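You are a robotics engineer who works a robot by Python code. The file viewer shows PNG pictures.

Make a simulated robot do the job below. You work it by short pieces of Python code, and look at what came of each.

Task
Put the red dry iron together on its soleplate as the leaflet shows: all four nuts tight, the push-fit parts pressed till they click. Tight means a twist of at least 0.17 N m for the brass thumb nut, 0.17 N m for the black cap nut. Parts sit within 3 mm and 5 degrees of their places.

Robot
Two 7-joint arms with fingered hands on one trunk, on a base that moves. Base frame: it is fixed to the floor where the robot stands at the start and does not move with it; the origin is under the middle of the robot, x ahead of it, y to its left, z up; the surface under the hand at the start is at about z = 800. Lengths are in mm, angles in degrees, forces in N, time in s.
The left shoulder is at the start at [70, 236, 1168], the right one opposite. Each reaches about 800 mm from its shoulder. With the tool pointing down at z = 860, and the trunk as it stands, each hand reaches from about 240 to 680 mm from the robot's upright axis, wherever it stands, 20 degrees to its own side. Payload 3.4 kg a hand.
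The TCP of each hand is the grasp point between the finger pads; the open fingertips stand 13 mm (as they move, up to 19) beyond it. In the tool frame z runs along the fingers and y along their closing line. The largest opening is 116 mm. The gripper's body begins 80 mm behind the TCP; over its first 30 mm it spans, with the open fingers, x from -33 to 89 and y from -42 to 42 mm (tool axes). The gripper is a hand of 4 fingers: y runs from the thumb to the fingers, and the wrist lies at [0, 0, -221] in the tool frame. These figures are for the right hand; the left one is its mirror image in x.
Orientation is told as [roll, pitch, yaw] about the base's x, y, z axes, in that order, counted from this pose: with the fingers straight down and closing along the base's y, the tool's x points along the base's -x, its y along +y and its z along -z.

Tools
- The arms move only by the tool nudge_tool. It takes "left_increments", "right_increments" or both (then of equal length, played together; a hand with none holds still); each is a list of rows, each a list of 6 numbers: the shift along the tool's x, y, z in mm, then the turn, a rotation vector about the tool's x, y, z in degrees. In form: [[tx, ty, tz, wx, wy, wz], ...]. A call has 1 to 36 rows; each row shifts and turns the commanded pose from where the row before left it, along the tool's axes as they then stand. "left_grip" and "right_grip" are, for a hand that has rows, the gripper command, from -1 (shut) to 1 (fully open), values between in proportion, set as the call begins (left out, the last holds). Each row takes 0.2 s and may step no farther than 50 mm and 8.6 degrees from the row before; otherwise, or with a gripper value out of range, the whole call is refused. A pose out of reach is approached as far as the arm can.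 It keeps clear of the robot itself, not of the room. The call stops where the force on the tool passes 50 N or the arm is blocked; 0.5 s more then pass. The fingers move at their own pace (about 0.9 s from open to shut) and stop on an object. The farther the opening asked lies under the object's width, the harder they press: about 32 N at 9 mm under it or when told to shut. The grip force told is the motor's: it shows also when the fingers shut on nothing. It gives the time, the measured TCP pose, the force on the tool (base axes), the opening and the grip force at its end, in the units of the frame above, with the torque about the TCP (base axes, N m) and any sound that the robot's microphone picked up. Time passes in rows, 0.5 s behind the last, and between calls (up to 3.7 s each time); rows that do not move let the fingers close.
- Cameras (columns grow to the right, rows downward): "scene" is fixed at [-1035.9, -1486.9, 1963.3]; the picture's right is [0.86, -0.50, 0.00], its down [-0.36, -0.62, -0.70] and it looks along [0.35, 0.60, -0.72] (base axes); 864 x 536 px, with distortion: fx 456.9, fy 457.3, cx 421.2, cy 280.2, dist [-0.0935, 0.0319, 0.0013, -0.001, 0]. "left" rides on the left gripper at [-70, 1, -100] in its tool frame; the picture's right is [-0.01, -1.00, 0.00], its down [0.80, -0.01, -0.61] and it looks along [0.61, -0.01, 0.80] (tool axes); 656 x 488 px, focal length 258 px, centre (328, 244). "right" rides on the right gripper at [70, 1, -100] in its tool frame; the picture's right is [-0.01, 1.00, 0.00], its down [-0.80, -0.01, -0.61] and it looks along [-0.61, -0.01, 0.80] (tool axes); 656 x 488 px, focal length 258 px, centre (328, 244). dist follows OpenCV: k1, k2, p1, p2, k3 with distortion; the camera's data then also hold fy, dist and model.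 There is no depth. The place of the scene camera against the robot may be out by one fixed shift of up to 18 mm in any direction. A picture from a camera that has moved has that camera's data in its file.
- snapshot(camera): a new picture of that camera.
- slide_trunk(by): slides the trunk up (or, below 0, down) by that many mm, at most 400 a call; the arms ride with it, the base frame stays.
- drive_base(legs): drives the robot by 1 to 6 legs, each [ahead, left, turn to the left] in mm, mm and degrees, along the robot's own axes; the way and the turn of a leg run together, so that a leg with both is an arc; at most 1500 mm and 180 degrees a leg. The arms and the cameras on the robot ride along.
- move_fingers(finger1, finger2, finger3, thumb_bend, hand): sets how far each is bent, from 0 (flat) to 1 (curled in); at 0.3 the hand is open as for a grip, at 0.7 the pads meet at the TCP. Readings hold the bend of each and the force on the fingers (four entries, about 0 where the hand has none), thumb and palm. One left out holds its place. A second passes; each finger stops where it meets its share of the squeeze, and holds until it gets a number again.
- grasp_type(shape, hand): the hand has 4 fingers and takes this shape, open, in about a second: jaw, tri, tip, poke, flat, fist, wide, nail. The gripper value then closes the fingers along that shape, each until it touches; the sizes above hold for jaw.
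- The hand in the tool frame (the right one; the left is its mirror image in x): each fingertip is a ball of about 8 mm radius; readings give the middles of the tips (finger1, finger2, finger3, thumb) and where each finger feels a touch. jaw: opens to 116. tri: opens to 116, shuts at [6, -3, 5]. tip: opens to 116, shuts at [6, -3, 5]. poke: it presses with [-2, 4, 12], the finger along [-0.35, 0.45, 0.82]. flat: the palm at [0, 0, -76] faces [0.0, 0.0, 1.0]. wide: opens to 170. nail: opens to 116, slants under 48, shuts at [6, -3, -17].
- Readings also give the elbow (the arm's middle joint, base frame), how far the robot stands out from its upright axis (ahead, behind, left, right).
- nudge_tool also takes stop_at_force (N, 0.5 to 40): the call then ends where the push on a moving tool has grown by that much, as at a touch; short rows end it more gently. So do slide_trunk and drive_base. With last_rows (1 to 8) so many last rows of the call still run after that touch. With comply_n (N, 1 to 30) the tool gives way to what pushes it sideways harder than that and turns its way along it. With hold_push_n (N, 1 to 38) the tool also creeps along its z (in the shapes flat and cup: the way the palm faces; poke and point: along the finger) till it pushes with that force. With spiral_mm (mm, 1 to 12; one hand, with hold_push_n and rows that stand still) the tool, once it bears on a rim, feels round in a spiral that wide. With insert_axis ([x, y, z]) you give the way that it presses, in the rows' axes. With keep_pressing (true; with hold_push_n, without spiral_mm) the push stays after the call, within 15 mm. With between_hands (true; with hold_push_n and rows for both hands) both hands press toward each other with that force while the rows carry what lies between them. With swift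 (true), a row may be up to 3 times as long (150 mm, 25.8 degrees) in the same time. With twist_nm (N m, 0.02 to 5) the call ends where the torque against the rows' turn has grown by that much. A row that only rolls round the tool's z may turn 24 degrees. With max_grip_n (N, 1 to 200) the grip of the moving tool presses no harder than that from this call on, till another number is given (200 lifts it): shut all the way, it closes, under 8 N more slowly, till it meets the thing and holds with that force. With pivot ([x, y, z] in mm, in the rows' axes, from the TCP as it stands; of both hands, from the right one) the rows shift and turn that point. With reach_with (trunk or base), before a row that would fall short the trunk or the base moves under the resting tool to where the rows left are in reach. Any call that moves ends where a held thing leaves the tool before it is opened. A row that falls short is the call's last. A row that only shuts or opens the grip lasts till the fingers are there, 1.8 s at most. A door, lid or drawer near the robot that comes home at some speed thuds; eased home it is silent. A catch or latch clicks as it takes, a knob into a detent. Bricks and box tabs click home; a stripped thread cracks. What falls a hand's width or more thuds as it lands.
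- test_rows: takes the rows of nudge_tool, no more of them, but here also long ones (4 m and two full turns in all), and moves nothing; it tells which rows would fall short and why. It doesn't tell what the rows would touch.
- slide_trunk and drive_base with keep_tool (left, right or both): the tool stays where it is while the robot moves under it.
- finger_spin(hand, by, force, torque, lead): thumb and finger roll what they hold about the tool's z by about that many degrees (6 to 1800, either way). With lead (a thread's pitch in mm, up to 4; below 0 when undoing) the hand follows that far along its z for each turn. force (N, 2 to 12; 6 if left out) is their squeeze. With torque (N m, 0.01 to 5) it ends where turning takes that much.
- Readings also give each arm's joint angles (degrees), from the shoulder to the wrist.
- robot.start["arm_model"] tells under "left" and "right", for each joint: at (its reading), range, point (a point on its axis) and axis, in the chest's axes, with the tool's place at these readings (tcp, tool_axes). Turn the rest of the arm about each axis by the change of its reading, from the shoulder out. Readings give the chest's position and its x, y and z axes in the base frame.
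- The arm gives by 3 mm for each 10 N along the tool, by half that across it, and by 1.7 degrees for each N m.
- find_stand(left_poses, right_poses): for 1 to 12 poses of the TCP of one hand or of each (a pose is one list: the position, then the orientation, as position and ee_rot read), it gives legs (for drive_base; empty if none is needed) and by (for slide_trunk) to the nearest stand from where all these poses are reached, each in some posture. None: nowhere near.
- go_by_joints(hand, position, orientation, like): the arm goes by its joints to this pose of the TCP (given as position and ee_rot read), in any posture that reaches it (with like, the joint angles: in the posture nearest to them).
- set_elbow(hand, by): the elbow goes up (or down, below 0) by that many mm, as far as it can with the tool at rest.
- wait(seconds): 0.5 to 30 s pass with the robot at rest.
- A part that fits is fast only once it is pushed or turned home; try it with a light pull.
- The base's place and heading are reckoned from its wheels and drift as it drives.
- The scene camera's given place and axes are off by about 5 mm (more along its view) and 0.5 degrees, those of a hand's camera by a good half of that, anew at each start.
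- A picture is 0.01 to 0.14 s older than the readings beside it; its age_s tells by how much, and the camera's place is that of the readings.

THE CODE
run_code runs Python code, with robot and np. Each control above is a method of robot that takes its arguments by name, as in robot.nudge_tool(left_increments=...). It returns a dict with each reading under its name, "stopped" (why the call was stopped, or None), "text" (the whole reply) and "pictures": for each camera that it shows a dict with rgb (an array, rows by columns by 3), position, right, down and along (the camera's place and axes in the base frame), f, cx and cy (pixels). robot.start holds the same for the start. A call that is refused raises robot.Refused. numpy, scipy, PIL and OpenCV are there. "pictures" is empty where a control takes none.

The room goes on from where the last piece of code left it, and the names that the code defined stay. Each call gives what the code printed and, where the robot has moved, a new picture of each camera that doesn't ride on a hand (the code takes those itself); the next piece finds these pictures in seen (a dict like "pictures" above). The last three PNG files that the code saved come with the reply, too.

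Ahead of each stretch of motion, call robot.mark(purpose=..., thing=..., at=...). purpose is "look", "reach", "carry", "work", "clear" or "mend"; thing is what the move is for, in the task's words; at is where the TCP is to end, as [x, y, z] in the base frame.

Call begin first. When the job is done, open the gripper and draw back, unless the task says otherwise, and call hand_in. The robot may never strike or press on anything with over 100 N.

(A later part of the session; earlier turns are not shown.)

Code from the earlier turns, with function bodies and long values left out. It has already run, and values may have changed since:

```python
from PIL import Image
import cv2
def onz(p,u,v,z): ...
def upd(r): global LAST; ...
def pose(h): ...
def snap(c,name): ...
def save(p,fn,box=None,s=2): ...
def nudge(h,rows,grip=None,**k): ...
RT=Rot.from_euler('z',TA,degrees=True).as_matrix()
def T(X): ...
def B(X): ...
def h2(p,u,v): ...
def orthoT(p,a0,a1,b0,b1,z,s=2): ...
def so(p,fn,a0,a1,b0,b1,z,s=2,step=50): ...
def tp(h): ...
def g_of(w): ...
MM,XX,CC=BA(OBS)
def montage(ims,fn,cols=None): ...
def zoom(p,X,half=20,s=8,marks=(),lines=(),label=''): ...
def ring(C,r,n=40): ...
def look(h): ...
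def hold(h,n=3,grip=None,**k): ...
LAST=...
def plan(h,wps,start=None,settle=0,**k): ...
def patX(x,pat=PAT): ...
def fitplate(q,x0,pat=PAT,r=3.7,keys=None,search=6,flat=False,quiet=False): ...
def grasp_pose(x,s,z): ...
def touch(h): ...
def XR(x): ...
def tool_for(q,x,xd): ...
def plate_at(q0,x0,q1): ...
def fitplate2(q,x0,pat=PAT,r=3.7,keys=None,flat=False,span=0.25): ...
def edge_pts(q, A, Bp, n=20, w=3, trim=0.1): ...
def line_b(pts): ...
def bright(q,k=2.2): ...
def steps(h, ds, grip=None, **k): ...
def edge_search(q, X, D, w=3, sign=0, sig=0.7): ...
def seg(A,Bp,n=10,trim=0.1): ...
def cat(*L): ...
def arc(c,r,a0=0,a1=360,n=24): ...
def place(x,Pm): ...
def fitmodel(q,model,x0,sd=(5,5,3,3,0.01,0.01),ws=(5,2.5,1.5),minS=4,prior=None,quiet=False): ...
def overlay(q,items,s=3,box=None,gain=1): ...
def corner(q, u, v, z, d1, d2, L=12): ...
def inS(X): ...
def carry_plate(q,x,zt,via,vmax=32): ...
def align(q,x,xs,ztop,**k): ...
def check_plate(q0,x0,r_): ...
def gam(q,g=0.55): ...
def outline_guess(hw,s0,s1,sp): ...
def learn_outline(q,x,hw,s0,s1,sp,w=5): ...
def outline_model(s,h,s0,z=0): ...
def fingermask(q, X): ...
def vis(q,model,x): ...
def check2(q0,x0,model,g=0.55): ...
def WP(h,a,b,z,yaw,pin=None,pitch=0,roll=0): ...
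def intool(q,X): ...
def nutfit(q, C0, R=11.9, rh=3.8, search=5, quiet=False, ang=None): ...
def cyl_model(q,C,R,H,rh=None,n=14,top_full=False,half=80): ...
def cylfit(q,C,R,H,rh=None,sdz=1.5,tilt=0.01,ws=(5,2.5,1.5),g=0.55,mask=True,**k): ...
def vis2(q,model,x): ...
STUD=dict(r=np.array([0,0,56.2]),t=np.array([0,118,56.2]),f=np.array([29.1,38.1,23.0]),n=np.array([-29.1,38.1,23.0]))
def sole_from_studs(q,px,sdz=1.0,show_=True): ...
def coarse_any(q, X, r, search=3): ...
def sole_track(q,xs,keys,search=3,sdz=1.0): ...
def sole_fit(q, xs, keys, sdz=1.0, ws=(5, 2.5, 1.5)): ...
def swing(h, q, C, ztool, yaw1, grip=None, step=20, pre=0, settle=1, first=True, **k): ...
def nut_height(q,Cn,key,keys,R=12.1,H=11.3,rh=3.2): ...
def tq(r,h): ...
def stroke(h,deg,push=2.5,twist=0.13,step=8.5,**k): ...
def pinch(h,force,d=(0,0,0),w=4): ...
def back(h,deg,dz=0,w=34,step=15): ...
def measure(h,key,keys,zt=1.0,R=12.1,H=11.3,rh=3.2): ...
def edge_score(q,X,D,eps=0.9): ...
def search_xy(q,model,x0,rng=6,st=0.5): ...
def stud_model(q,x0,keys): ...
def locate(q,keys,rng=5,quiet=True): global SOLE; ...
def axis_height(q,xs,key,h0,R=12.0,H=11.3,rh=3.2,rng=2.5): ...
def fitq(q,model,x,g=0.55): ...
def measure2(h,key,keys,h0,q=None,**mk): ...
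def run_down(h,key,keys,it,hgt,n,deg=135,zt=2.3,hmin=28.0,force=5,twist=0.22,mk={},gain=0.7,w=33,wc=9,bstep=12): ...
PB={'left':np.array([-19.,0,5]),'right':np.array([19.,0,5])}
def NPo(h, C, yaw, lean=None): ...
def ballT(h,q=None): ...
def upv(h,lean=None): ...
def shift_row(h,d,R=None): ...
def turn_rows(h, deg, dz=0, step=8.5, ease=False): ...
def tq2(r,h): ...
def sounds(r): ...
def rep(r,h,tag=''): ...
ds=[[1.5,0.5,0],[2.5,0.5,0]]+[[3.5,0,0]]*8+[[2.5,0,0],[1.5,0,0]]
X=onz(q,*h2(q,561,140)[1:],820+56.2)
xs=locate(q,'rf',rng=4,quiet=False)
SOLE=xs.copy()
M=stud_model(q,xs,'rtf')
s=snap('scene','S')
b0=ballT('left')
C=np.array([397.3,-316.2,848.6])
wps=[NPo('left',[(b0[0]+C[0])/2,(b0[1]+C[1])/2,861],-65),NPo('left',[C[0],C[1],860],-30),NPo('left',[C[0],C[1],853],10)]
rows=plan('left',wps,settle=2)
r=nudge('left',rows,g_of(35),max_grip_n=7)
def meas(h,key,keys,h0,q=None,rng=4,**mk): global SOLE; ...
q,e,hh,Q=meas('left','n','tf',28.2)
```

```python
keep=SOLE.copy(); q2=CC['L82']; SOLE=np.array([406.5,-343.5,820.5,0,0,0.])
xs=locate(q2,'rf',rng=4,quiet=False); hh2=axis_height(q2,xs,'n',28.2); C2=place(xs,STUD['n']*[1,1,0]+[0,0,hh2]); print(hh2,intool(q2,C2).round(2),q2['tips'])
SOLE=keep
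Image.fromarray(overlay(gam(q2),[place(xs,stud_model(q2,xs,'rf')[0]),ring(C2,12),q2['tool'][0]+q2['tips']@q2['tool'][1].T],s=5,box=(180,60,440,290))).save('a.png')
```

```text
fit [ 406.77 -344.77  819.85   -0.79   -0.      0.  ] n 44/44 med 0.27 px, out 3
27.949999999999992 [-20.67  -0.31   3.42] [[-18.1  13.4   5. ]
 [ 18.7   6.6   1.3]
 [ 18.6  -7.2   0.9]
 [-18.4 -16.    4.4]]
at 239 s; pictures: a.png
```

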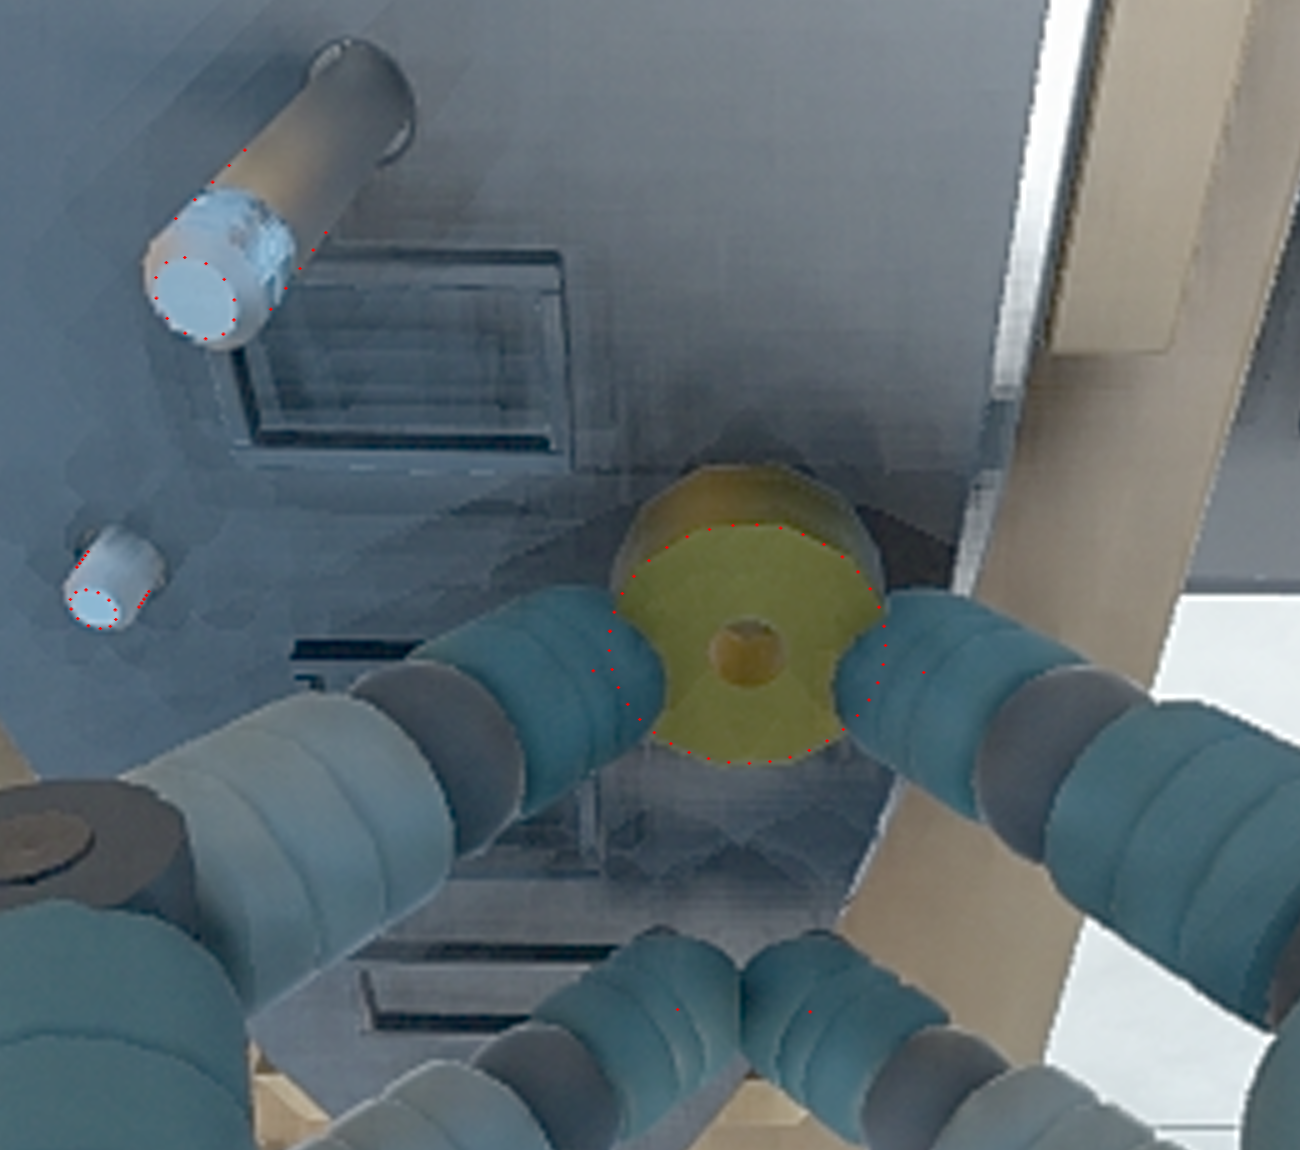

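```python
def cyc_turn(h,e,deg,depth=2.3,force=7,twist=0.2,gain=0.8,wc=9,sep=1.6):
    d=np.r_[gain*e[:2],0.9*(e[2]-depth)]
    if np.linalg.norm(d)>sep:
        nudge(h,[shift_row(h,d)]); rows=[[0.]*6]*2
    else: rows=[shift_row(h,d),[0.]*6]
    r=nudge(h,rows,g_of(wc),max_grip_n=force); rep(r,h,'pinch')
    r=nudge(h,turn_rows(h,deg,-deg/360),pivot=PB[h].tolist(),twist_nm=twist); rep(r,h,'turn ')
    return r
def cyc_back(h,deg,w=34,lift=2.5,corr=(0,0,0)):
    u=upv(h); rows=turn_rows(h,-deg)
    rows=[[*(u*lift*0.6).tolist(),0,0,0],[*(u*lift*0.4).tolist(),0,0,0]]+rows
    for k in (-1,-2): rows[k]=[*(np.array(rows[k][:3])-u*lift/2).tolist(),*rows[k][3:]]
    r=nudge(h,rows+[[0.]*6],g_of(w),pivot=PB[h].tolist(),stop_at_force=5); rep(r,h,'back ')
    return r
robot.mark(purpose='work',thing='brass thumb nut',at=NPo('left',[396.3,-318,845.5],-105)[0].round(1).tolist())
t0=LAST['clock']
r=cyc_turn('left',e,115)
q,e,hh,Q=meas('left','n','rf',27.8)
r=cyc_back('left',115)
q,e,hh,Q=meas('left','n','tf',27.8); save(gam(q,0.6),'a.png',s=2); print(LAST['clock']-t0)
```

```text
pinch yaw 10 stop None | F [-0.  -1.3 -0.4] tq 0.034 w 18.6 ff [6.1, 0.0, 0.0, 0.0, 6.9, 0.0] touch [[-20.6, 12.0, 3.9], None, None, [-17.8, -11.7, 3.8]] []
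turn  yaw -105 stop None | F [ 0.8  0.3 -0.6] tq 0.118 w 14.9 ff [7.5, 0.0, 0.0, 0.0, 6.5, 0.1] touch [[-19.1, 12.7, 4.1], None, None, [-18.3, -12.1, 4.6]] []
L85 sole [ 424.9 -354.9  821.     0.6] q 1.00 height 27.25 nut-balls [-0.44  0.07  1.4 ]
back  yaw 10 stop None | F [ 0.5 -0.5 -0.7] tq 0.001 w 33.0 ff [0.0, 0.0, 0.0, 0.0, 0.0, 0.1] touch None []
L86 sole [ 426.  -355.8  820.3    0.9] q 0.93 height 27.70 nut-balls [-0.58 -0.09  0.13]
9.800000000000011
at 249 s; pictures: scene, a.png
```

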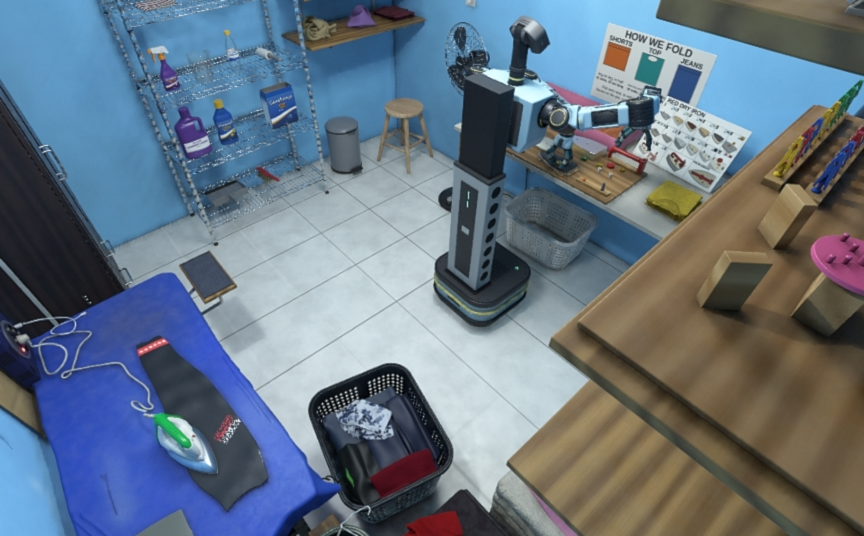

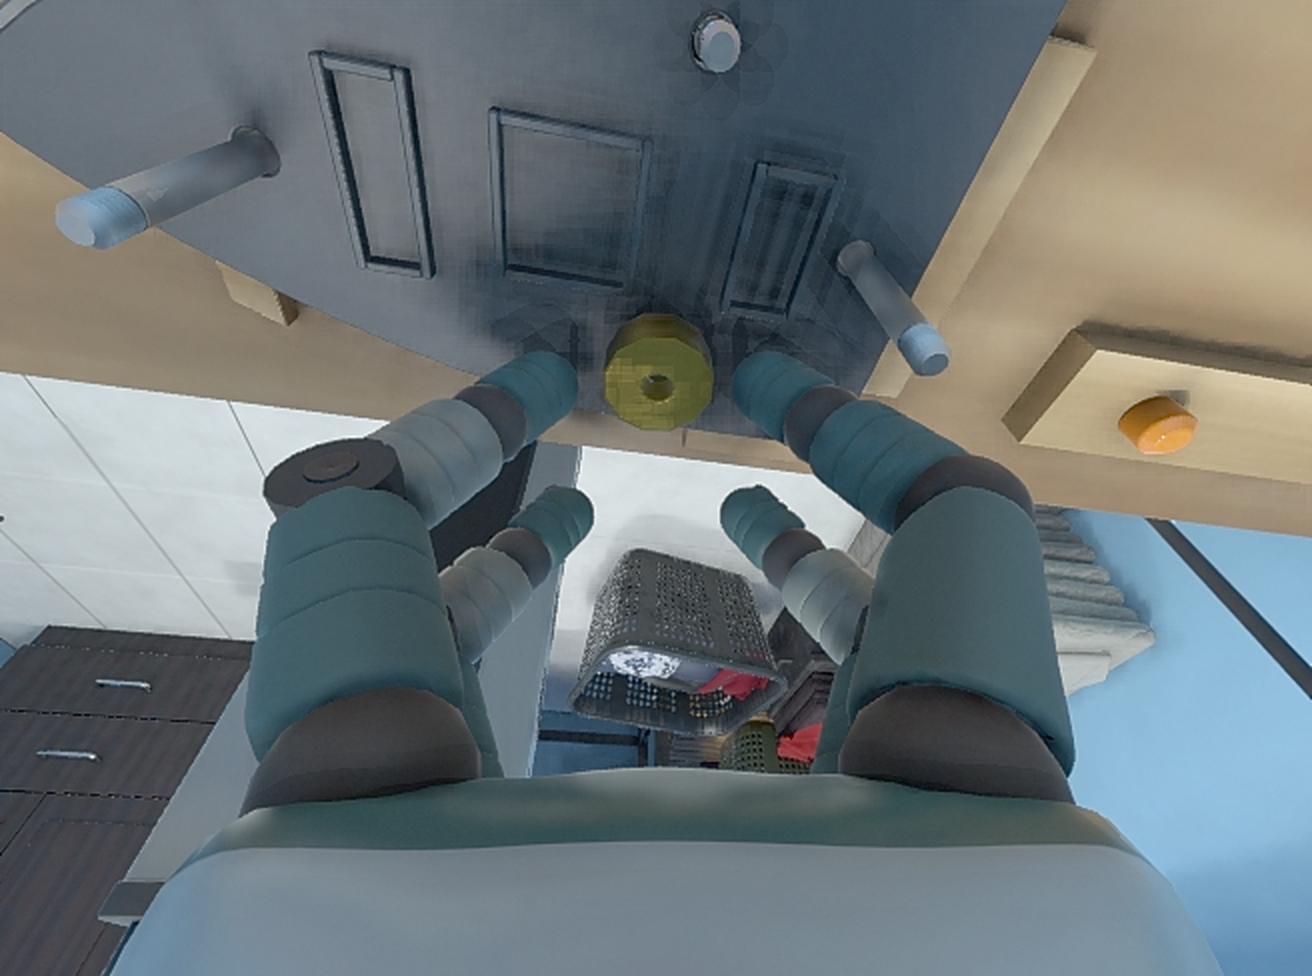

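```python
robot.mark(purpose='work',thing='brass thumb nut',at=NPo('left',[396.3,-318,844.5],-20)[0].round(1).tolist())
d=np.r_[0.8*e[:2],0.9*(e[2]-3.4)]
nudge('left',[shift_row('left',d)])
r=hold('left',2,g_of(4),max_grip_n=18); rep(r,'left','pinch')
q,e,hh,Q=meas('left','n','tf',27.5); print(LAST['left_fingertips'])
if np.hypot(*r['left_force'][:2])<5:
    r=nudge('left',turn_rows('left',36,-0.1,step=3)+[[0.]*6]*2,pivot=PB['left'].tolist(),twist_nm=0.23); rep(r,'left','tight'); print(r['text'][:400])
    q,e,hh,Q=meas('left','n','tf',27.5)
save(gam(q,0.6),'a.png',s=2)
```

```text
pinch yaw 10 stop None | F [-0.4  0.2 -0.3] tq -0.014 w 16.5 ff [5.8, 0.0, 0.0, 0.1, 5.9, 0.0] touch [[-17.9, 12.4, 4.3], None, None, [-19.7, -10.8, 4.2]] []
L87 sole [ 424.3 -354.2  820.2    0.7] q 0.73 height 27.50 nut-balls [-0.44  0.53  2.5 ]
[[-18.6, 18.4, 3.8], [18.2, 7.9, 3.6], [18.8, -7.2, 2.6], [-19.5, -16.5, 3.6]]
tight yaw -26 stop None | F [-1.3 -1.1  1.6] tq 0.238 w 16.7 ff [17.2, 0.0, 0.0, 0.1, 18.2, 0.0] touch [[-19.0, 11.9, 3.4], None, None, [-18.5, -11.2, 4.2]] []
clock: 256.2
left_position: [426.7, -241.9, 851.4]
left_ee_rot: [0.2, 7.0, -16.1]
left_force: [-1.1, -1.3, 1.6]
left_mean force: [-1.33, -0.52, 1.44]
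left_torque: [0.01, 0.0, 0.21]
left_grip_width: 16.7
left_finger_force: 18.3
left_shape: tip
left_bend: [0.64, 0.72, 0.72, 0.63]
left_finger forces: [17.2, 0.0, 0.0, 0.1, 18.2, 0.0]
left_fingertips: [[-18.5, 16.5, 4.1], [19.1, 6.3, 2.1], [19.0, -4.2,
L88 sole [ 425.6 -354.   820.1    0.8] q 0.86 height 27.35 nut-balls [-0.09  0.46  3.62]
at 256 s; pictures: scene, a.png
```

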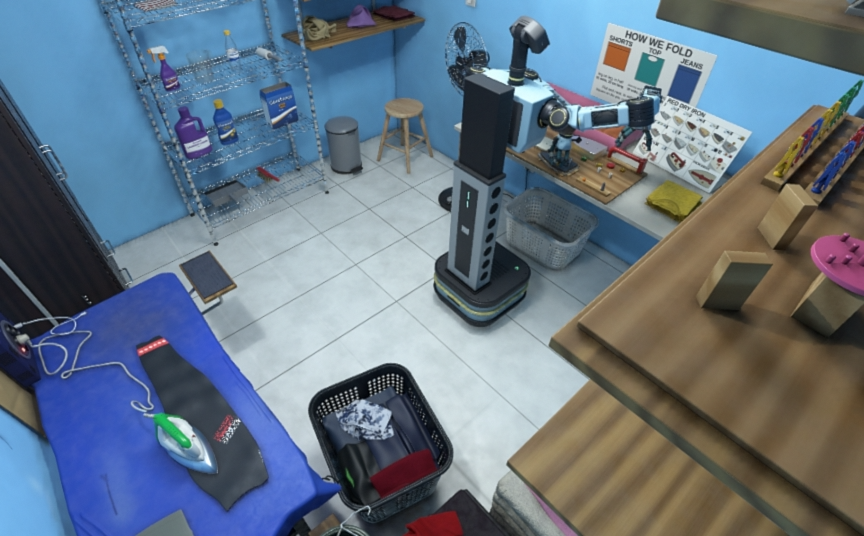

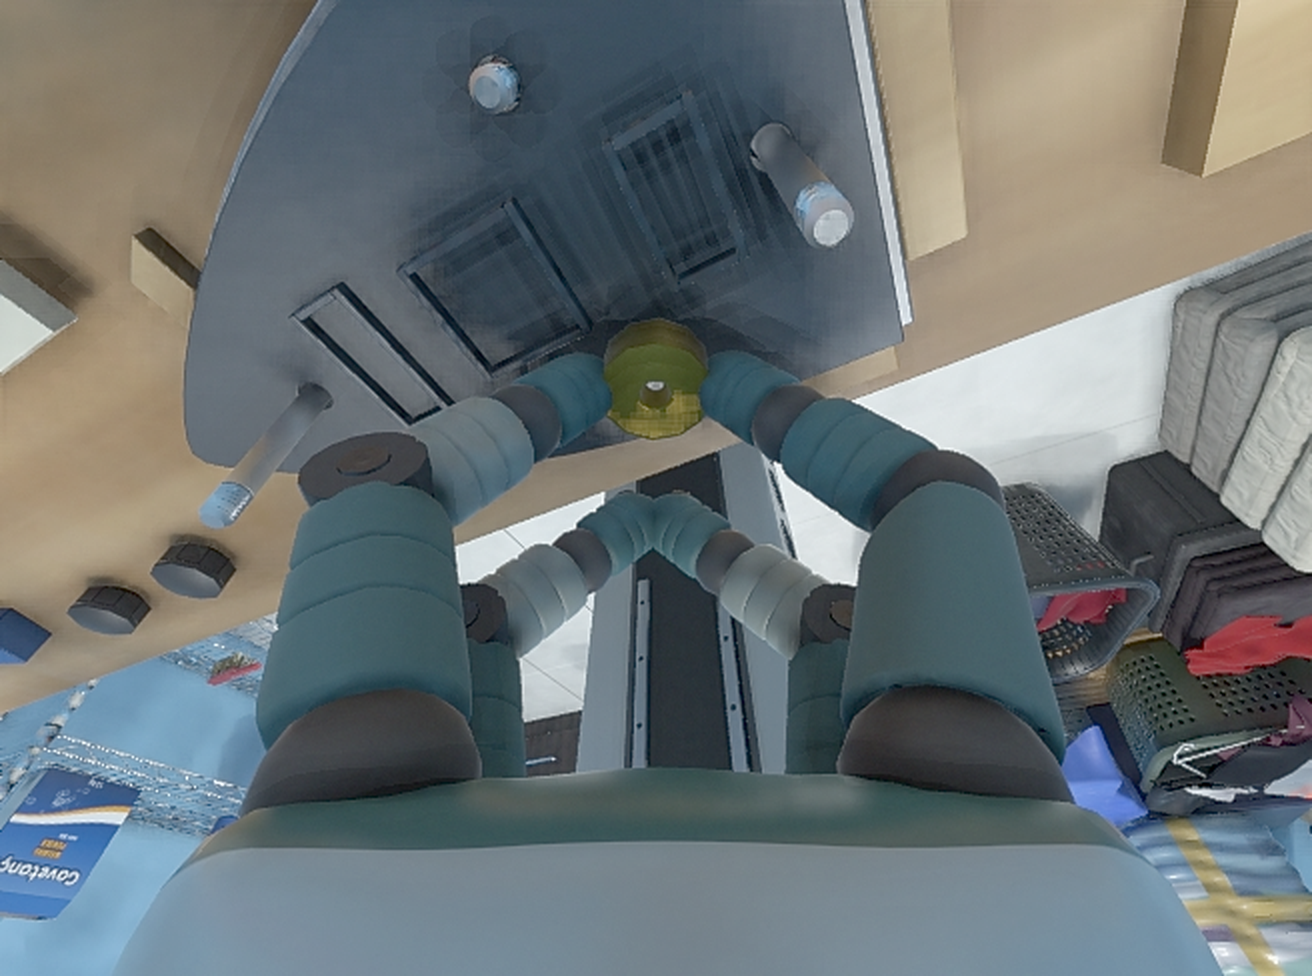

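```python
r=nudge('left',turn_rows('left',12,-0.03,step=3)+[[0.]*6]*2,pivot=PB['left'].tolist(),twist_nm=0.07); rep(r,'left','tight'); print(r['left_torque'],r.get('left_mean force'))
q,e,hh,Q=meas('left','n','tr',27.3)
save(gam(q,0.6),'a.png',s=2)
qr=look('right'); save(gam(qr,0.7),'b.png',s=2)
```

```text
tight yaw -37 stop None | F [-0.2  1.6  0.1] tq 0.130 w 15.3 ff [16.8, 0.0, 0.0, 0.1, 15.7, 0.0] touch [[-19.1, 11.7, 3.6], None, None, [-17.8, -11.0, 2.7]] []
[0.03, 0.04, 0.15] [-0.55, 1.61, 0.05]
L89 sole [ 426.5 -354.9  820.5    0.8] q 0.86 height 27.70 nut-balls [0.21 0.59 3.6 ]
R90 tool(T) [ 559.53 -556.04  993.06] [ 0.19 -0.34 39.95] read [ 559.3 -556.2  991.7]
at 258 s; pictures: scene, a.png, b.png
```

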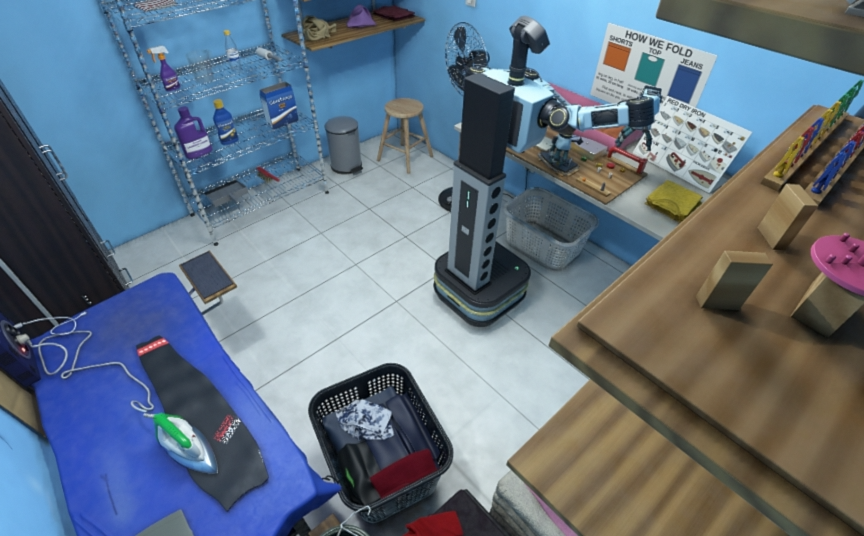

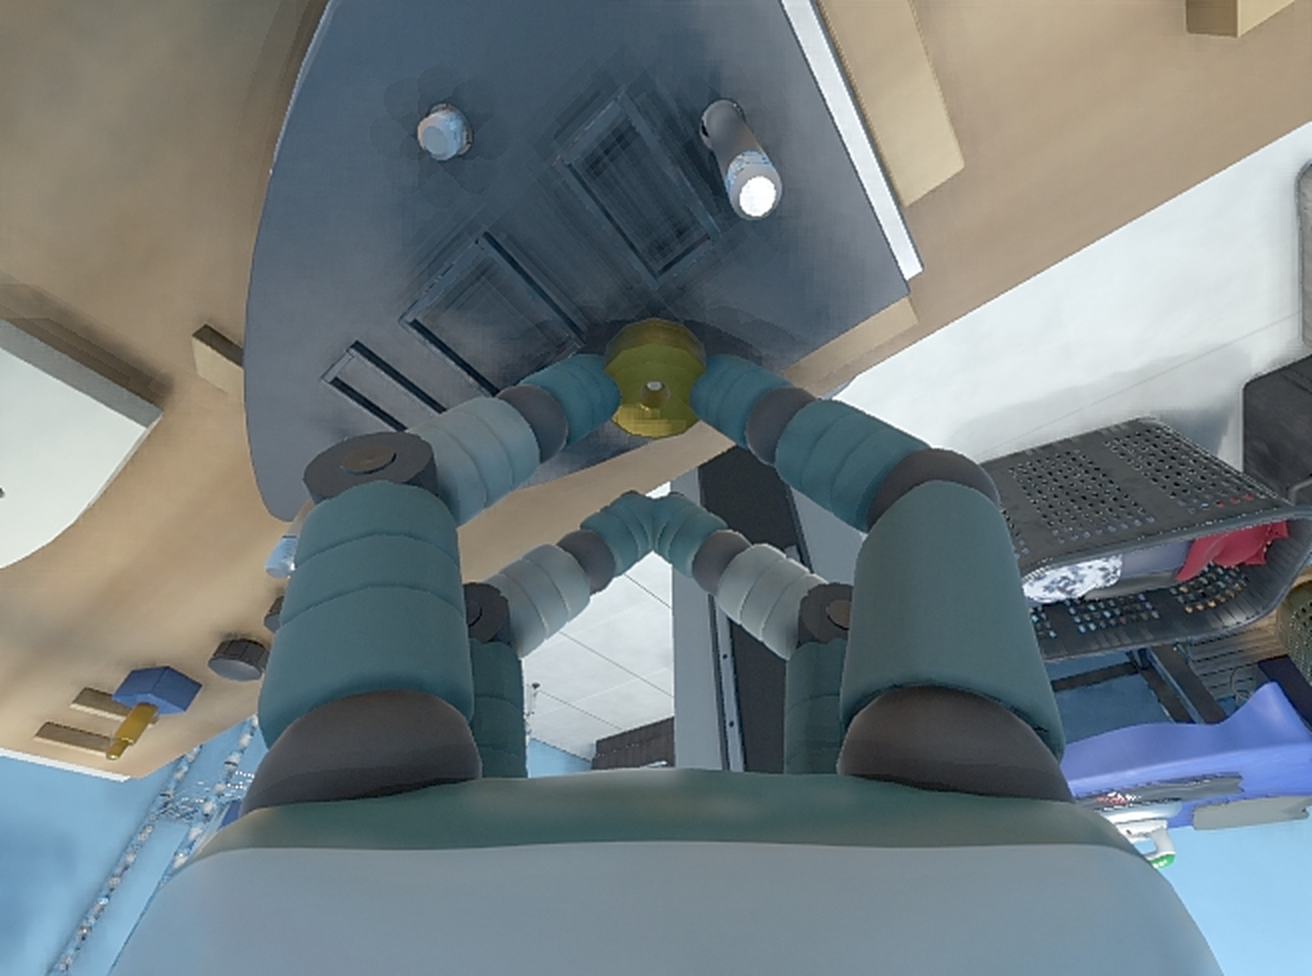

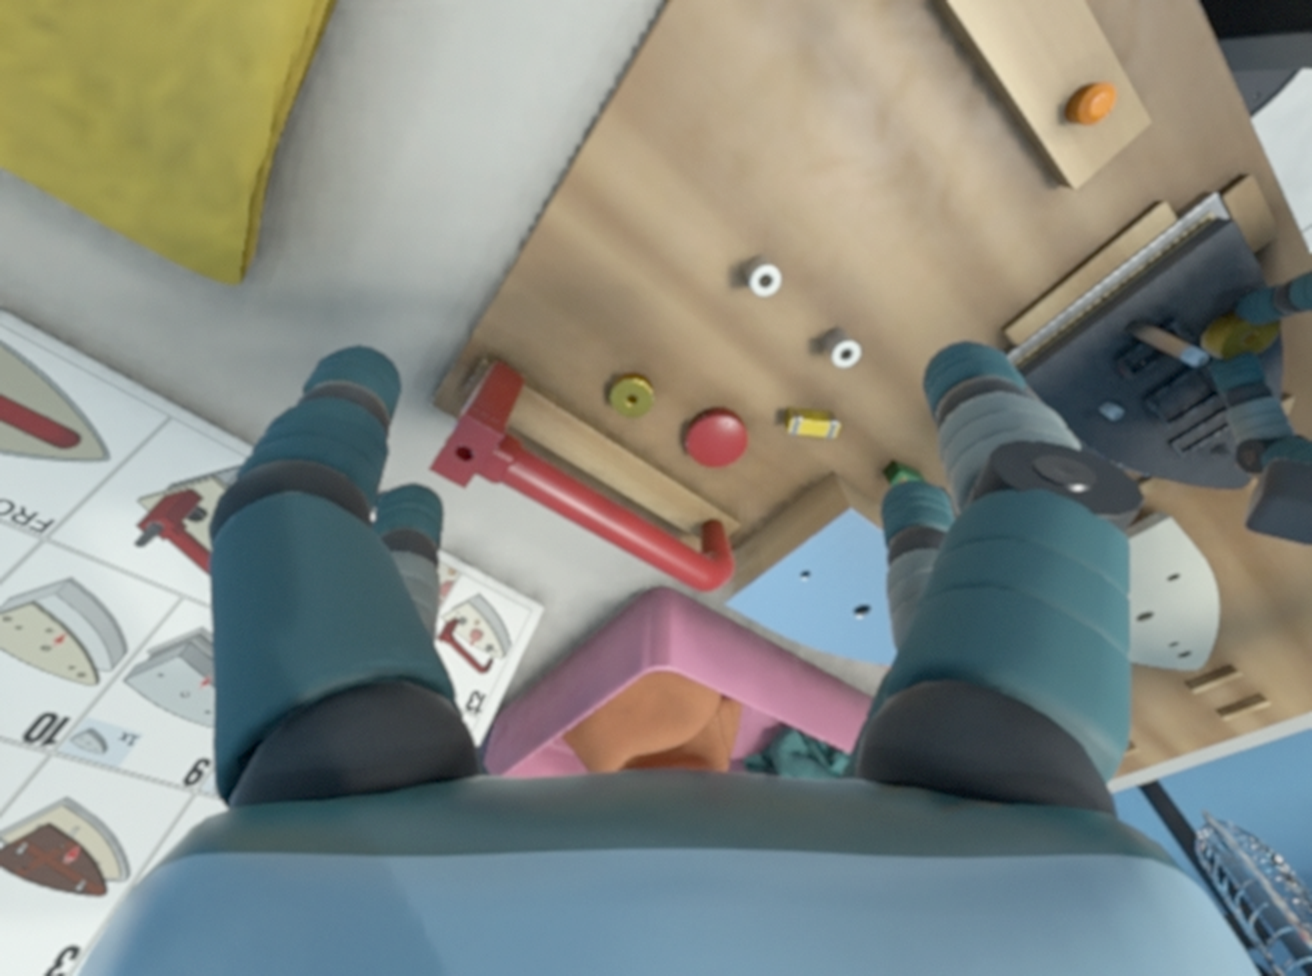

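```python
def nut_view(q,C,half=18,s=10,g=0.6):
    c=T(C); return orthoT(gam(q,g),c[0]-half,c[0]+half,c[1]-half,c[1]+half,c[2],s)
def poly_angle(q,C,n=12,Rr=12.1):
    # turn of the n-gon (table axes), by edge strength
    c=T(C); best=[]
    for a in np.arange(0,360/n,0.5):
        th=np.radians(a+np.arange(n+1)*360/n); V=np.c_[np.cos(th),np.sin(th),0*th]*Rr
        M=cat(*[seg(V[i]+0.08*(V[i+1]-V[i]),V[i]+0.92*(V[i+1]-V[i]),5) for i in range(n)])
        sc=-1
        for dx in np.arange(-.6,.61,.3):
          for dy in np.arange(-.6,.61,.3):
            x=np.r_[c+[dx,dy,0],0,0,0]; M2=vis2(q,M,x); sc=max(sc,edge_score(gam(q),place(x,M2[0]),M2[1]@RT.T,0.6).mean())
        best.append(sc)
    best=np.array(best); return np.arange(0,360/n,0.5)[best.argmax()],best.max()-best.min()
ims=[]; keep=SOLE.copy()
for n in ['L84','L85','L86','L87','L88','L89']:
    qq=CC[n]; xs=locate(qq,'rf' if n in('L85',) else 'tfr',rng=4); h_=axis_height(qq,xs,'n',27.5); Cn=place(xs,STUD['n']*[1,1,0]+[0,0,h_])
    im=nut_view(qq,Cn); cv2.putText(im,n,(4,16),0,0.6,(255,255,0),1); ims.append(im); print(n,round(h_,2),poly_angle(qq,Cn),qq['tips'][[0,3]].tolist())
montage(ims,'a.png',3)
```

```text
L84 28.3 (np.float64(15.5), np.float32(0.73792267)) [[-19.5, 27.1, 5.7], [-18.3, -25.1, 4.9]]
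L85 27.7 (np.float64(28.0), np.float32(0.5004811)) [[-18.6, 15.5, 3.7], [-19.2, -14.4, 3.9]]
L86 27.9 (np.float64(24.5), np.float32(0.5332675)) [[-18.6, 26.1, 5.0], [-19.3, -24.9, 4.8]]
L87 27.75 (np.float64(23.0), np.float32(0.5135164)) [[-18.6, 18.4, 3.8], [-19.5, -16.5, 3.6]]
L88 27.6 (np.float64(0.5), np.float32(0.42243242)) [[-18.5, 16.5, 4.1], [-19.6, -16.3, 3.8]]
L89 27.55 (np.float64(23.0), np.float32(0.6539154)) [[-19.2, 14.7, 4.3], [-19.1, -14.6, 3.0]]
at 258 s; pictures: a.png
```

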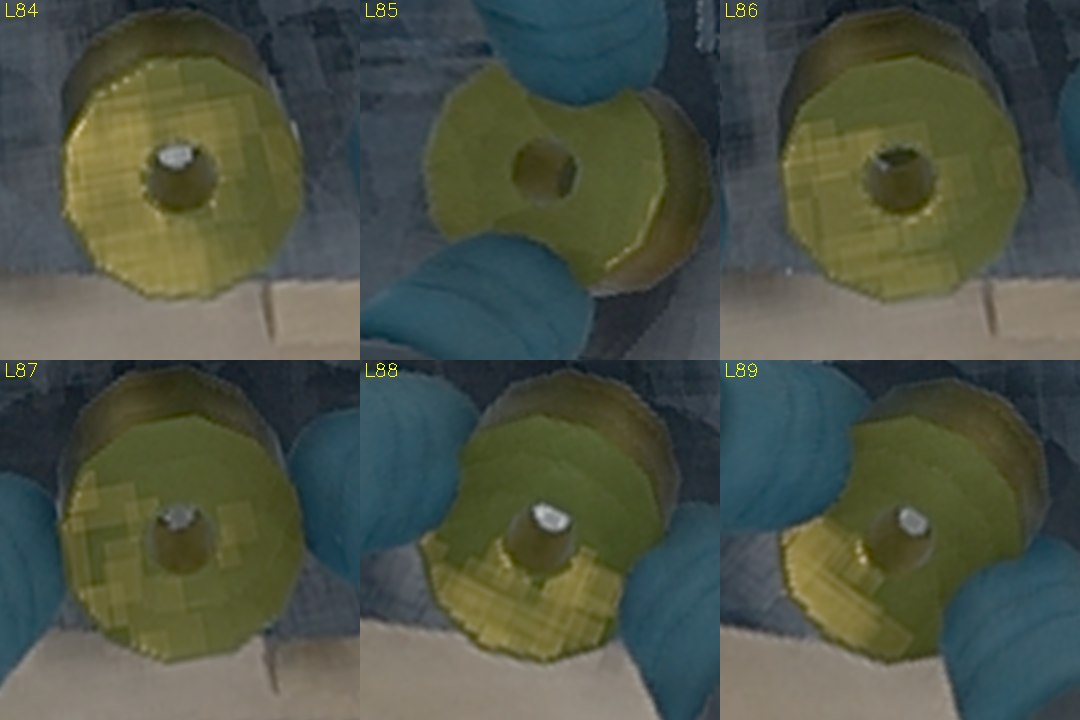

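```python
r=upd(robot.wait(seconds=0.5)); rep(r,'left','rest '); print(r['left_torque'])
r=nudge('left',turn_rows('left',15,0.8,step=3),pivot=PB['left'].tolist(),twist_nm=0.10); rep(r,'left','tight'); print(r['left_torque'],r['left_fingertips'])
q,e,hh,Q=meas('left','n','rf',27.3); Cn=place(SOLE,STUD['n']*[1,1,0]+[0,0,hh])
xs=locate(q,'rf',rng=4); Cn=place(xs,STUD['n']*[1,1,0]+[0,0,hh]); print(poly_angle(q,Cn)); montage([ims[-1],nut_view(q,Cn)],'a.png')
```

```text
rest  yaw -37 stop None | F [-0.3  1.5  1. ] tq 0.102 w 15.3 ff [16.8, 0.0, 0.1, 0.0, 15.6, 0.0] touch [[-18.7, 12.2, 3.4], None, None, [-18.1, -10.3, 3.3]] []
[0.06, 0.04, 0.12]
tight yaw -53 stop None | F [0.4 0.8 1.3] tq 0.114 w 14.8 ff [16.9, 0.0, 0.0, 0.0, 15.5, 0.0] touch [[-18.8, 12.5, 2.5], None, None, [-19.3, -12.2, 2.8]] []
[0.04, -0.02, 0.13] [[-19.4, 14.0, 2.5], [19.0, 5.0, 0.9], [19.4, -2.0, -0.3], [-18.4, -13.1, 3.8]]
L91 sole [ 426.5 -353.8  821.2    1. ] q 0.84 height 27.65 nut-balls [0.23 0.38 2.97]
(np.float64(13.5), np.float32(0.6771426))
at 260 s; pictures: scene, a.png
```

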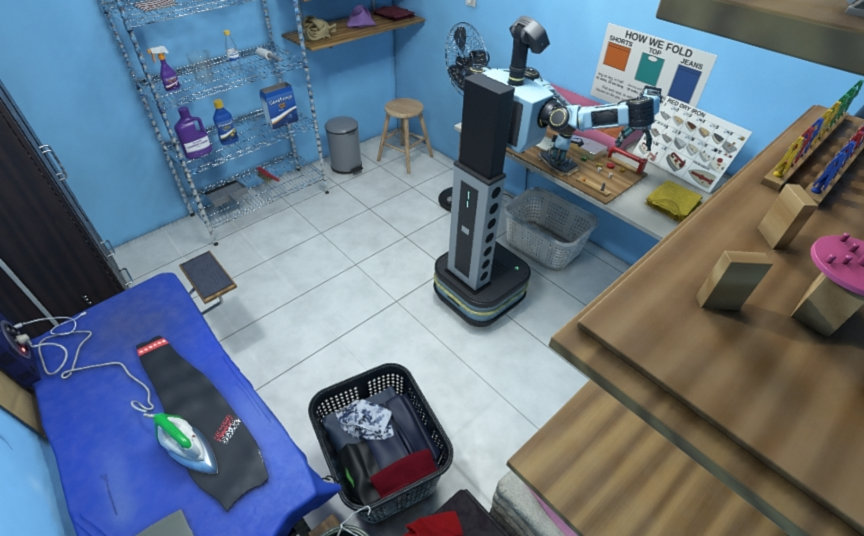

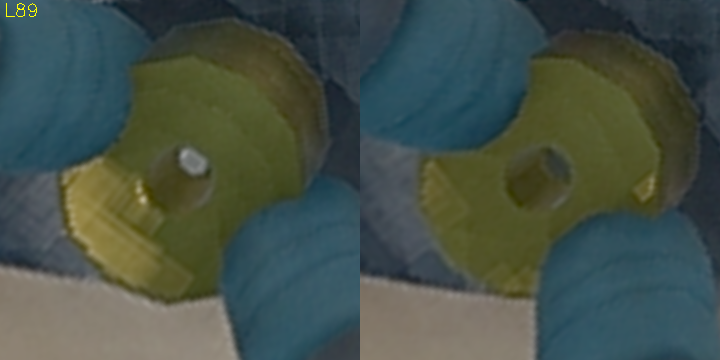

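```python
qr=look('right'); t,R=q['tool']; tips=t+q['tips']@R.T
print(LAST['text'])
montage([zoom(gam(qr,0.6),Cn,half=45,s=8,marks=list(tips),lines=[ring(Cn,12),ring(Cn-[0,0,12],12)]),zoom(gam(qr,0.6),Cn,half=45,s=8),zoom(gam(q,0.6),Cn,half=60,s=6,marks=list(tips),lines=[ring(Cn,12),ring(Cn-[0,0,12],12)]),zoom(gam(q,0.6),Cn,half=60,s=6)],'a.png',2)
```

```text
R92 tool(T) [ 559.51 -556.14  992.95] [ 0.2  -0.35 39.95] read [ 559.3 -556.2  991.7]
clock: 260.2
left_position: [430.4, -233.5, 851.3]
left_ee_rot: [0.3, 6.9, -43.1]
left_force: [0.3, 0.9, 1.3]
left_torque: [0.04, -0.02, 0.13]
left_grip_width: 14.8
left_finger_force: 17.6
left_shape: tip
left_bend: [0.66, 0.72, 0.73, 0.64]
left_finger forces: [16.9, 0.0, 0.0, 0.0, 15.5, 0.0]
left_fingertips: [[-19.4, 14.0, 2.5], [19.0, 5.0, 0.9], [19.4, -2.0, -0.3], [-18.4, -13.1, 3.8]]
left_touch: [[-18.8, 12.5, 2.5], -, -, [-19.3, -12.2, 2.8]]
left_joint angles: [83.8, -11.6, -101.3, 91.3, -91.2, 84.7, -39.6]
left_elbow: [440.7, 50.5, 1130.0]
right_position: [645.8, -452.9, 991.7]
right_ee_rot: [0.3, -0.4, 49.7]
right_force: [0.7, 0.1, 0.1]
right_torque: [0.0, -0.03, 0.0]
right_grip_width: 116.0
right_finger_force: 0.1
right_shape: jaw
right_bend: [0.3, 0.3, 0.3, 0.3]
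right_finger forces: [0.0, 0.0, 0.0, 0.0, 0.1, 0.0]
right_fingertips: [[20.0, 65.8, 5.9], [-18.7, 65.4, 5.0], [-18.9, -65.9, 5.2], [19.1, -66.5, 4.8]]
right_joint angles: [-30.2, 116.1, 26.6, 103.9, 110.7, -78.7, -105.4]
right_elbow: [378.9, -601.3, 1264.9]
left joints allow a turn about the tool's z of: [130.0, -210.0]
trunk travel left (down, up): [-670.0, 270.0]
robot x, y, heading: [143.5, -161.1, 9.8]
stands out: [515.0, 263.0, 296.0, 552.0]
chest position: [143.9, -160.2, 1161.1]
chest axes: [[0.9851, 0.1717, -0.0023], [-0.1717, 0.9852, 0.0017], [0.0025, -0.0013, 1.0]]
at 260 s; pictures: a.png
```

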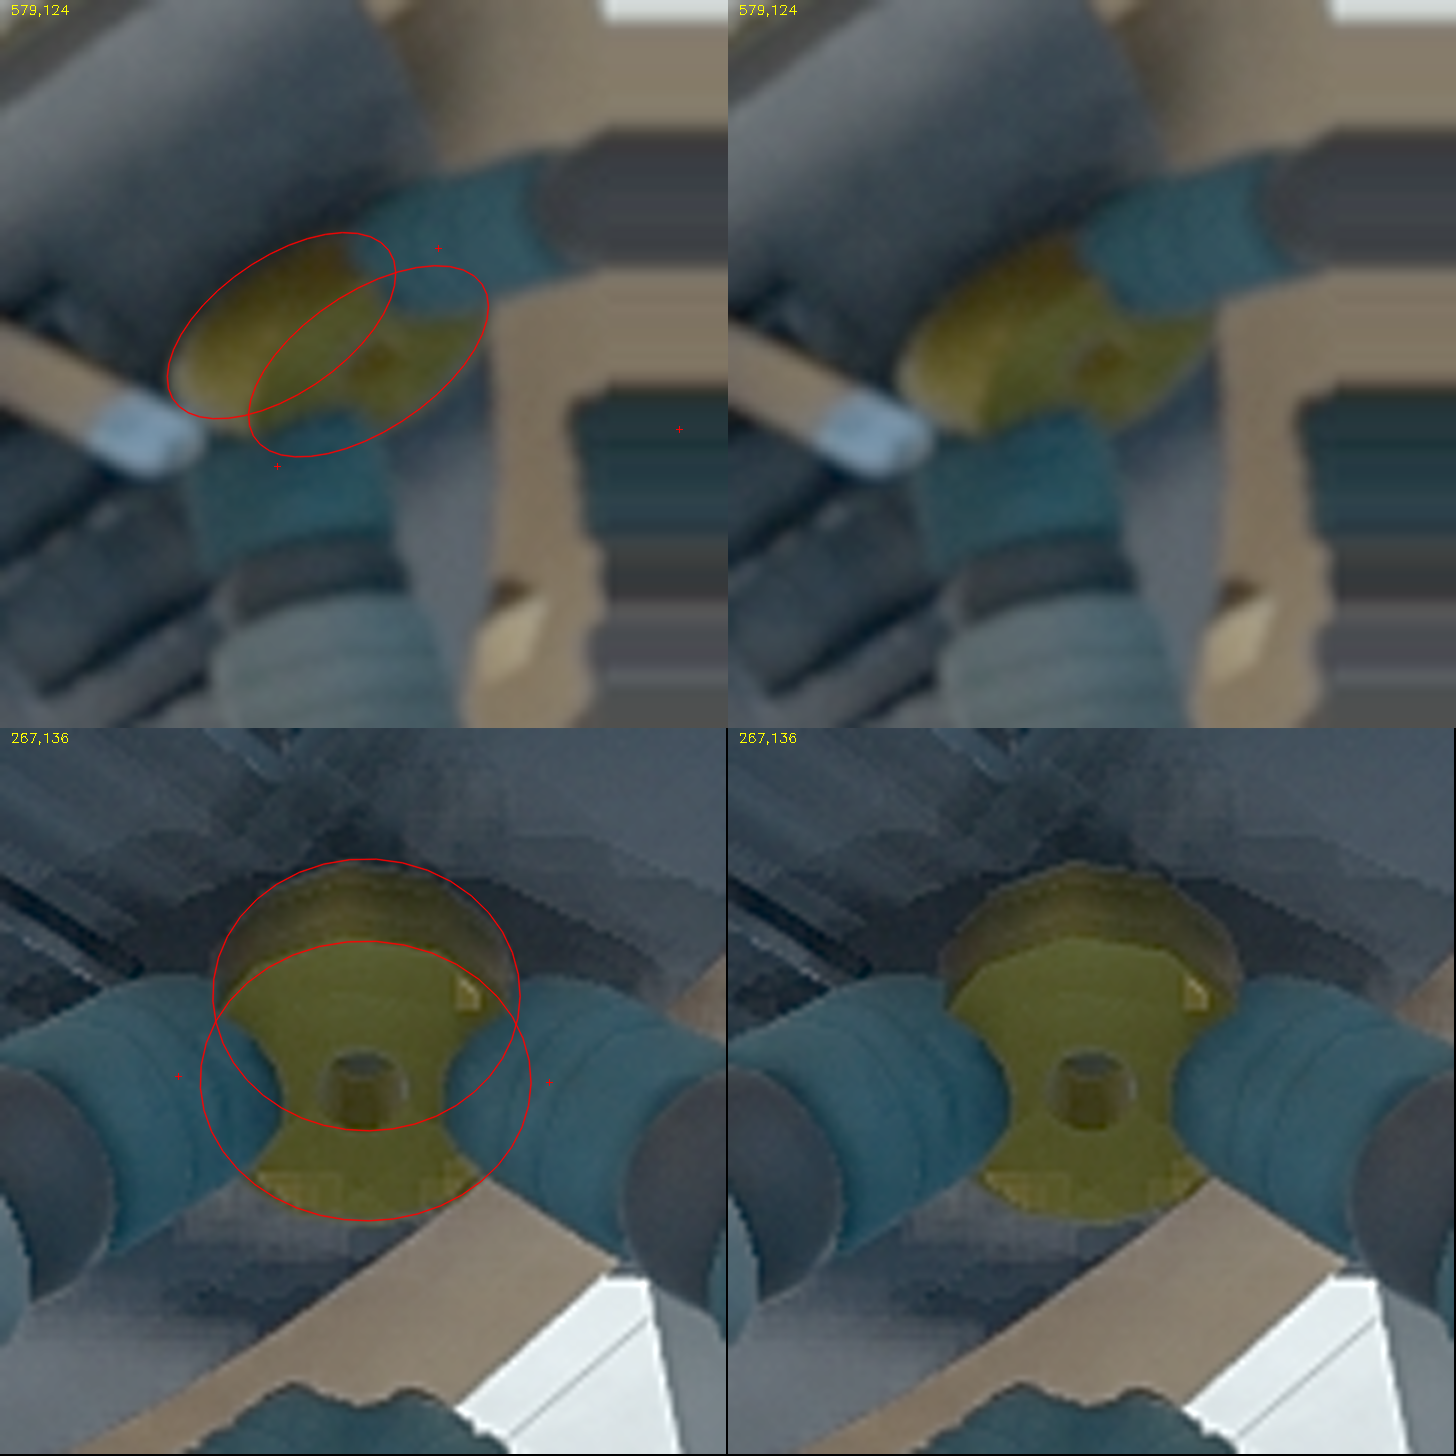

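```python
r=cyc_back('left',63,lift=2.0)
q,e,hh,Q=meas('left','n','tf',27.4)
def nut_angle(q,key,keys,h0,n=12,Rr=12.1):
    xs=locate(q,keys,rng=4); h_=axis_height(q,xs,key,h0); Cn=place(xs,STUD[key]*[1,1,0]+[0,0,h_]); a,c=poly_angle(q,Cn,n,Rr); return float(a-xs[3]),round(h_,2),Cn
a,h_,Cn=nut_angle(q,'n','tfr',27.4); print('nut angle',a,h_); ims=[nut_view(q,Cn)]
d=np.r_[0.8*e[:2],0.9*(e[2]-4.0)]
nudge('left',[shift_row('left',d)])
r=hold('left',5,g_of(4),max_grip_n=22); rep(r,'left','pinch'); print(r['left_fingertips'])
for i in range(3):
    r=nudge('left',turn_rows('left',9,-0.02,step=3),pivot=PB['left'].tolist(),twist_nm=0.2 if i==0 else max(0.04,0.27-tq2(r,'left'))); rep(r,'left','tight'); print(r['left_torque'],r['left_fingertips'])
    q=look('left'); a,h_,Cn=nut_angle(q,'n','tfr',27.4); print('nut angle',a,h_,intool(q,Cn).round(2)); ims.append(nut_view(q,Cn))
    if r['stopped'] or tq2(r,'left')>0.24: break
montage(ims,'a.png')
```

```text
back  yaw 10 stop None | F [-0.6  0.   0.5] tq 0.028 w 33.6 ff [0.0, 0.0, 0.0, 0.1, 0.0, 0.0] touch None []
L93 sole [ 426.7 -355.2  820.2    1. ] q 0.84 height 27.55 nut-balls [-0.27  0.68  2.09]
nut angle 3.8769249076563796 27.85
pinch yaw 10 stop None | F [ 1.2 -3.5  0.3] tq 0.006 w 10.8 ff [20.7, 0.0, 0.0, 0.0, 23.4, 0.0] touch [[-18.1, 11.7, 4.0], None, None, [-17.5, -11.6, 3.8]] []
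[[-19.6, 14.2, 4.6], [19.9, 2.7, 1.1], [18.6, -3.0, 1.6], [-17.8, -11.6, 3.5]]
tight yaw 1 stop None | F [ 0.3 -2.4  0. ] tq 0.214 w 10.5 ff [22.2, 0.1, 0.1, 0.0, 23.5, 0.1] touch [[-19.1, 11.7, 3.5], None, None, [-18.3, -10.9, 3.0]] []
[0.0, 0.02, 0.17] [[-19.6, 14.2, 4.6], [18.5, 4.2, 1.4], [18.6, -3.0, 1.6], [-19.1, -11.3, 4.1]]
L94 tool(T) [ 378.15 -317.79  851.18] [0.06 6.77 1.1 ] read [ 377.4 -318.2  849.9]
nut angle 14.8464748193353 27.8 [-18.83   1.16   0.92]
tight yaw -4 stop stopped in row 3 (left hand): the torque grew by the amount asked; the commanded pose is now the measured one | F [ 1.6 -1.5  0.5] tq 0.035 w 10.5 ff [20.9, 0.0, 0.0, 0.0, 22.4, 0.0] touch [[-18.6, 13.6, 3.8], None, None, [-18.1, -10.8, 3.5]] []
[0.01, -0.02, 0.01] [[-19.6, 14.2, 4.6], [19.1, 5.2, 2.2], [18.8, -2.8, 0.2], [-17.3, -11.7, 3.3]]
L95 tool(T) [ 378.07 -316.72  850.34] [ 0.26  7.02 -3.87] read [ 376.6 -315.8  850.3]
nut angle 6.615733451791993 27.65 [-18.27   1.26   1.09]
at 267 s; pictures: scene, a.png
```

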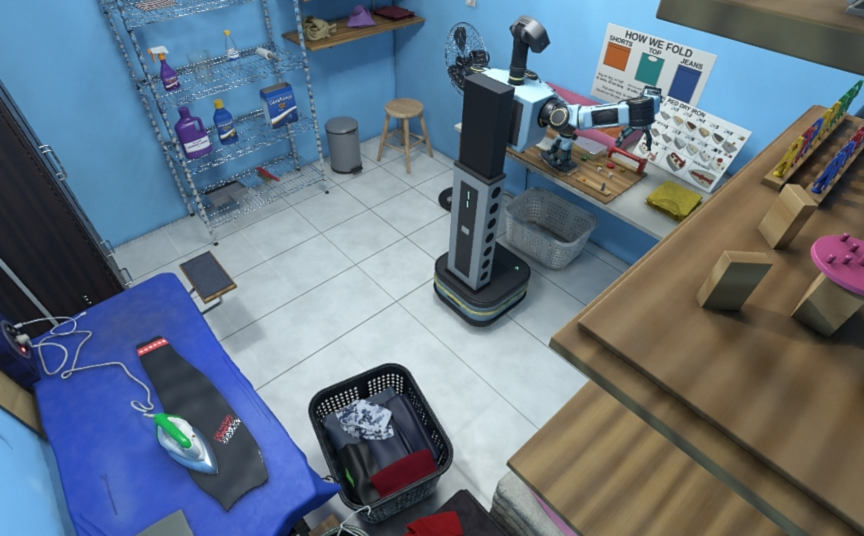

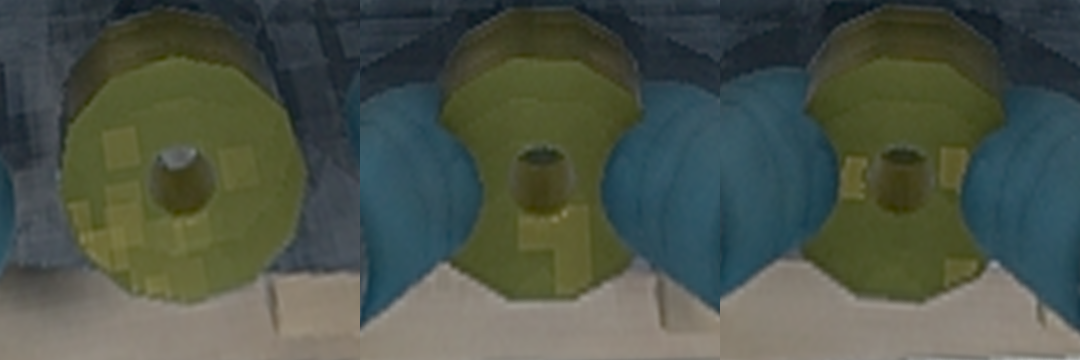

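```python
ims=[]
for i in range(5):
    r=nudge('left',turn_rows('left',4,0,step=2),pivot=PB['left'].tolist(),twist_nm=0.15); rep(r,'left','tight'); print(r['left_torque'])
    q=look('left'); a,h_,Cn=nut_angle(q,'n','tfr',27.4); print('nut angle',round(a,1),h_,intool(q,Cn).round(2)); ims.append(nut_view(q,Cn))
    if r['stopped'] or tq2(r,'left')>0.23: break
montage(ims,'a.png')
```

```text
tight yaw -8 stop None | F [-1.5 -1.9  6. ] tq 0.167 w 11.7 ff [0.0, 0.1, 0.0, 0.0, 0.1, 0.1] touch None []
[-0.15, -0.22, 0.13]
L96 tool(T) [ 378.6  -314.6   852.13] [ 0.36  6.97 -7.69] read [ 378.  -315.4  850.8]
nut angle 0.3 29.6 [-19.     2.22  -0.18]
tight yaw -12 stop None | F [-0.5 -0.6  0.5] tq 0.033 w 11.7 ff [20.4, 0.0, 0.0, 0.0, 21.4, 0.0] touch [[-18.6, 13.8, 4.3], None, None, [-19.9, -9.9, 3.3]] []
[0.05, -0.01, 0.02]
L97 tool(T) [ 378.02 -313.88  850.83] [  0.12   7.24 -11.79] read [ 377.5 -314.   851.4]
nut angle 27.6 27.5 [-18.55   1.49   1.17]
tight yaw -16 stop None | F [-1.3 -1.   8. ] tq 0.154 w 11.7 ff [0.0, 0.1, 0.0, 0.0, 0.1, 0.1] touch None []
[-0.02, -0.16, 0.13]
L98 tool(T) [ 377.96 -312.32  850.96] [  0.17   6.9  -15.8 ] read [ 377.8 -313.   851.6]
nut angle 23.6 27.6 [-17.74   1.33   1.26]
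tight yaw -20 stop None | F [ 0.1 -0.2  7.6] tq 0.033 w 11.6 ff [0.0, 0.0, 0.0, 0.0, 0.0, 0.0] touch None []
[-0.04, -0.2, 0.03]
L99 tool(T) [ 378.41 -311.47  850.7 ] [  0.14   6.93 -19.9 ] read [ 378.  -311.2  851.3]
nut angle 20.2 27.5 [-17.76   1.66   1.33]
tight yaw -24 stop None | F [-0.1 -1.1  1.1] tq 0.019 w 11.3 ff [21.4, 0.0, 0.1, 0.0, 21.7, 0.0] touch [[-18.2, 12.5, 5.6], None, None, [-18.9, -10.2, 2.6]] []
[0.07, -0.02, 0.0]
L100 tool(T) [ 379.06 -310.21  852.01] [  0.26   6.94 -23.82] read [ 378.3 -309.5  851.1]
nut angle 15.9 26.9 [-18.17   1.65   1.99]
at 272 s; pictures: scene, a.png
```

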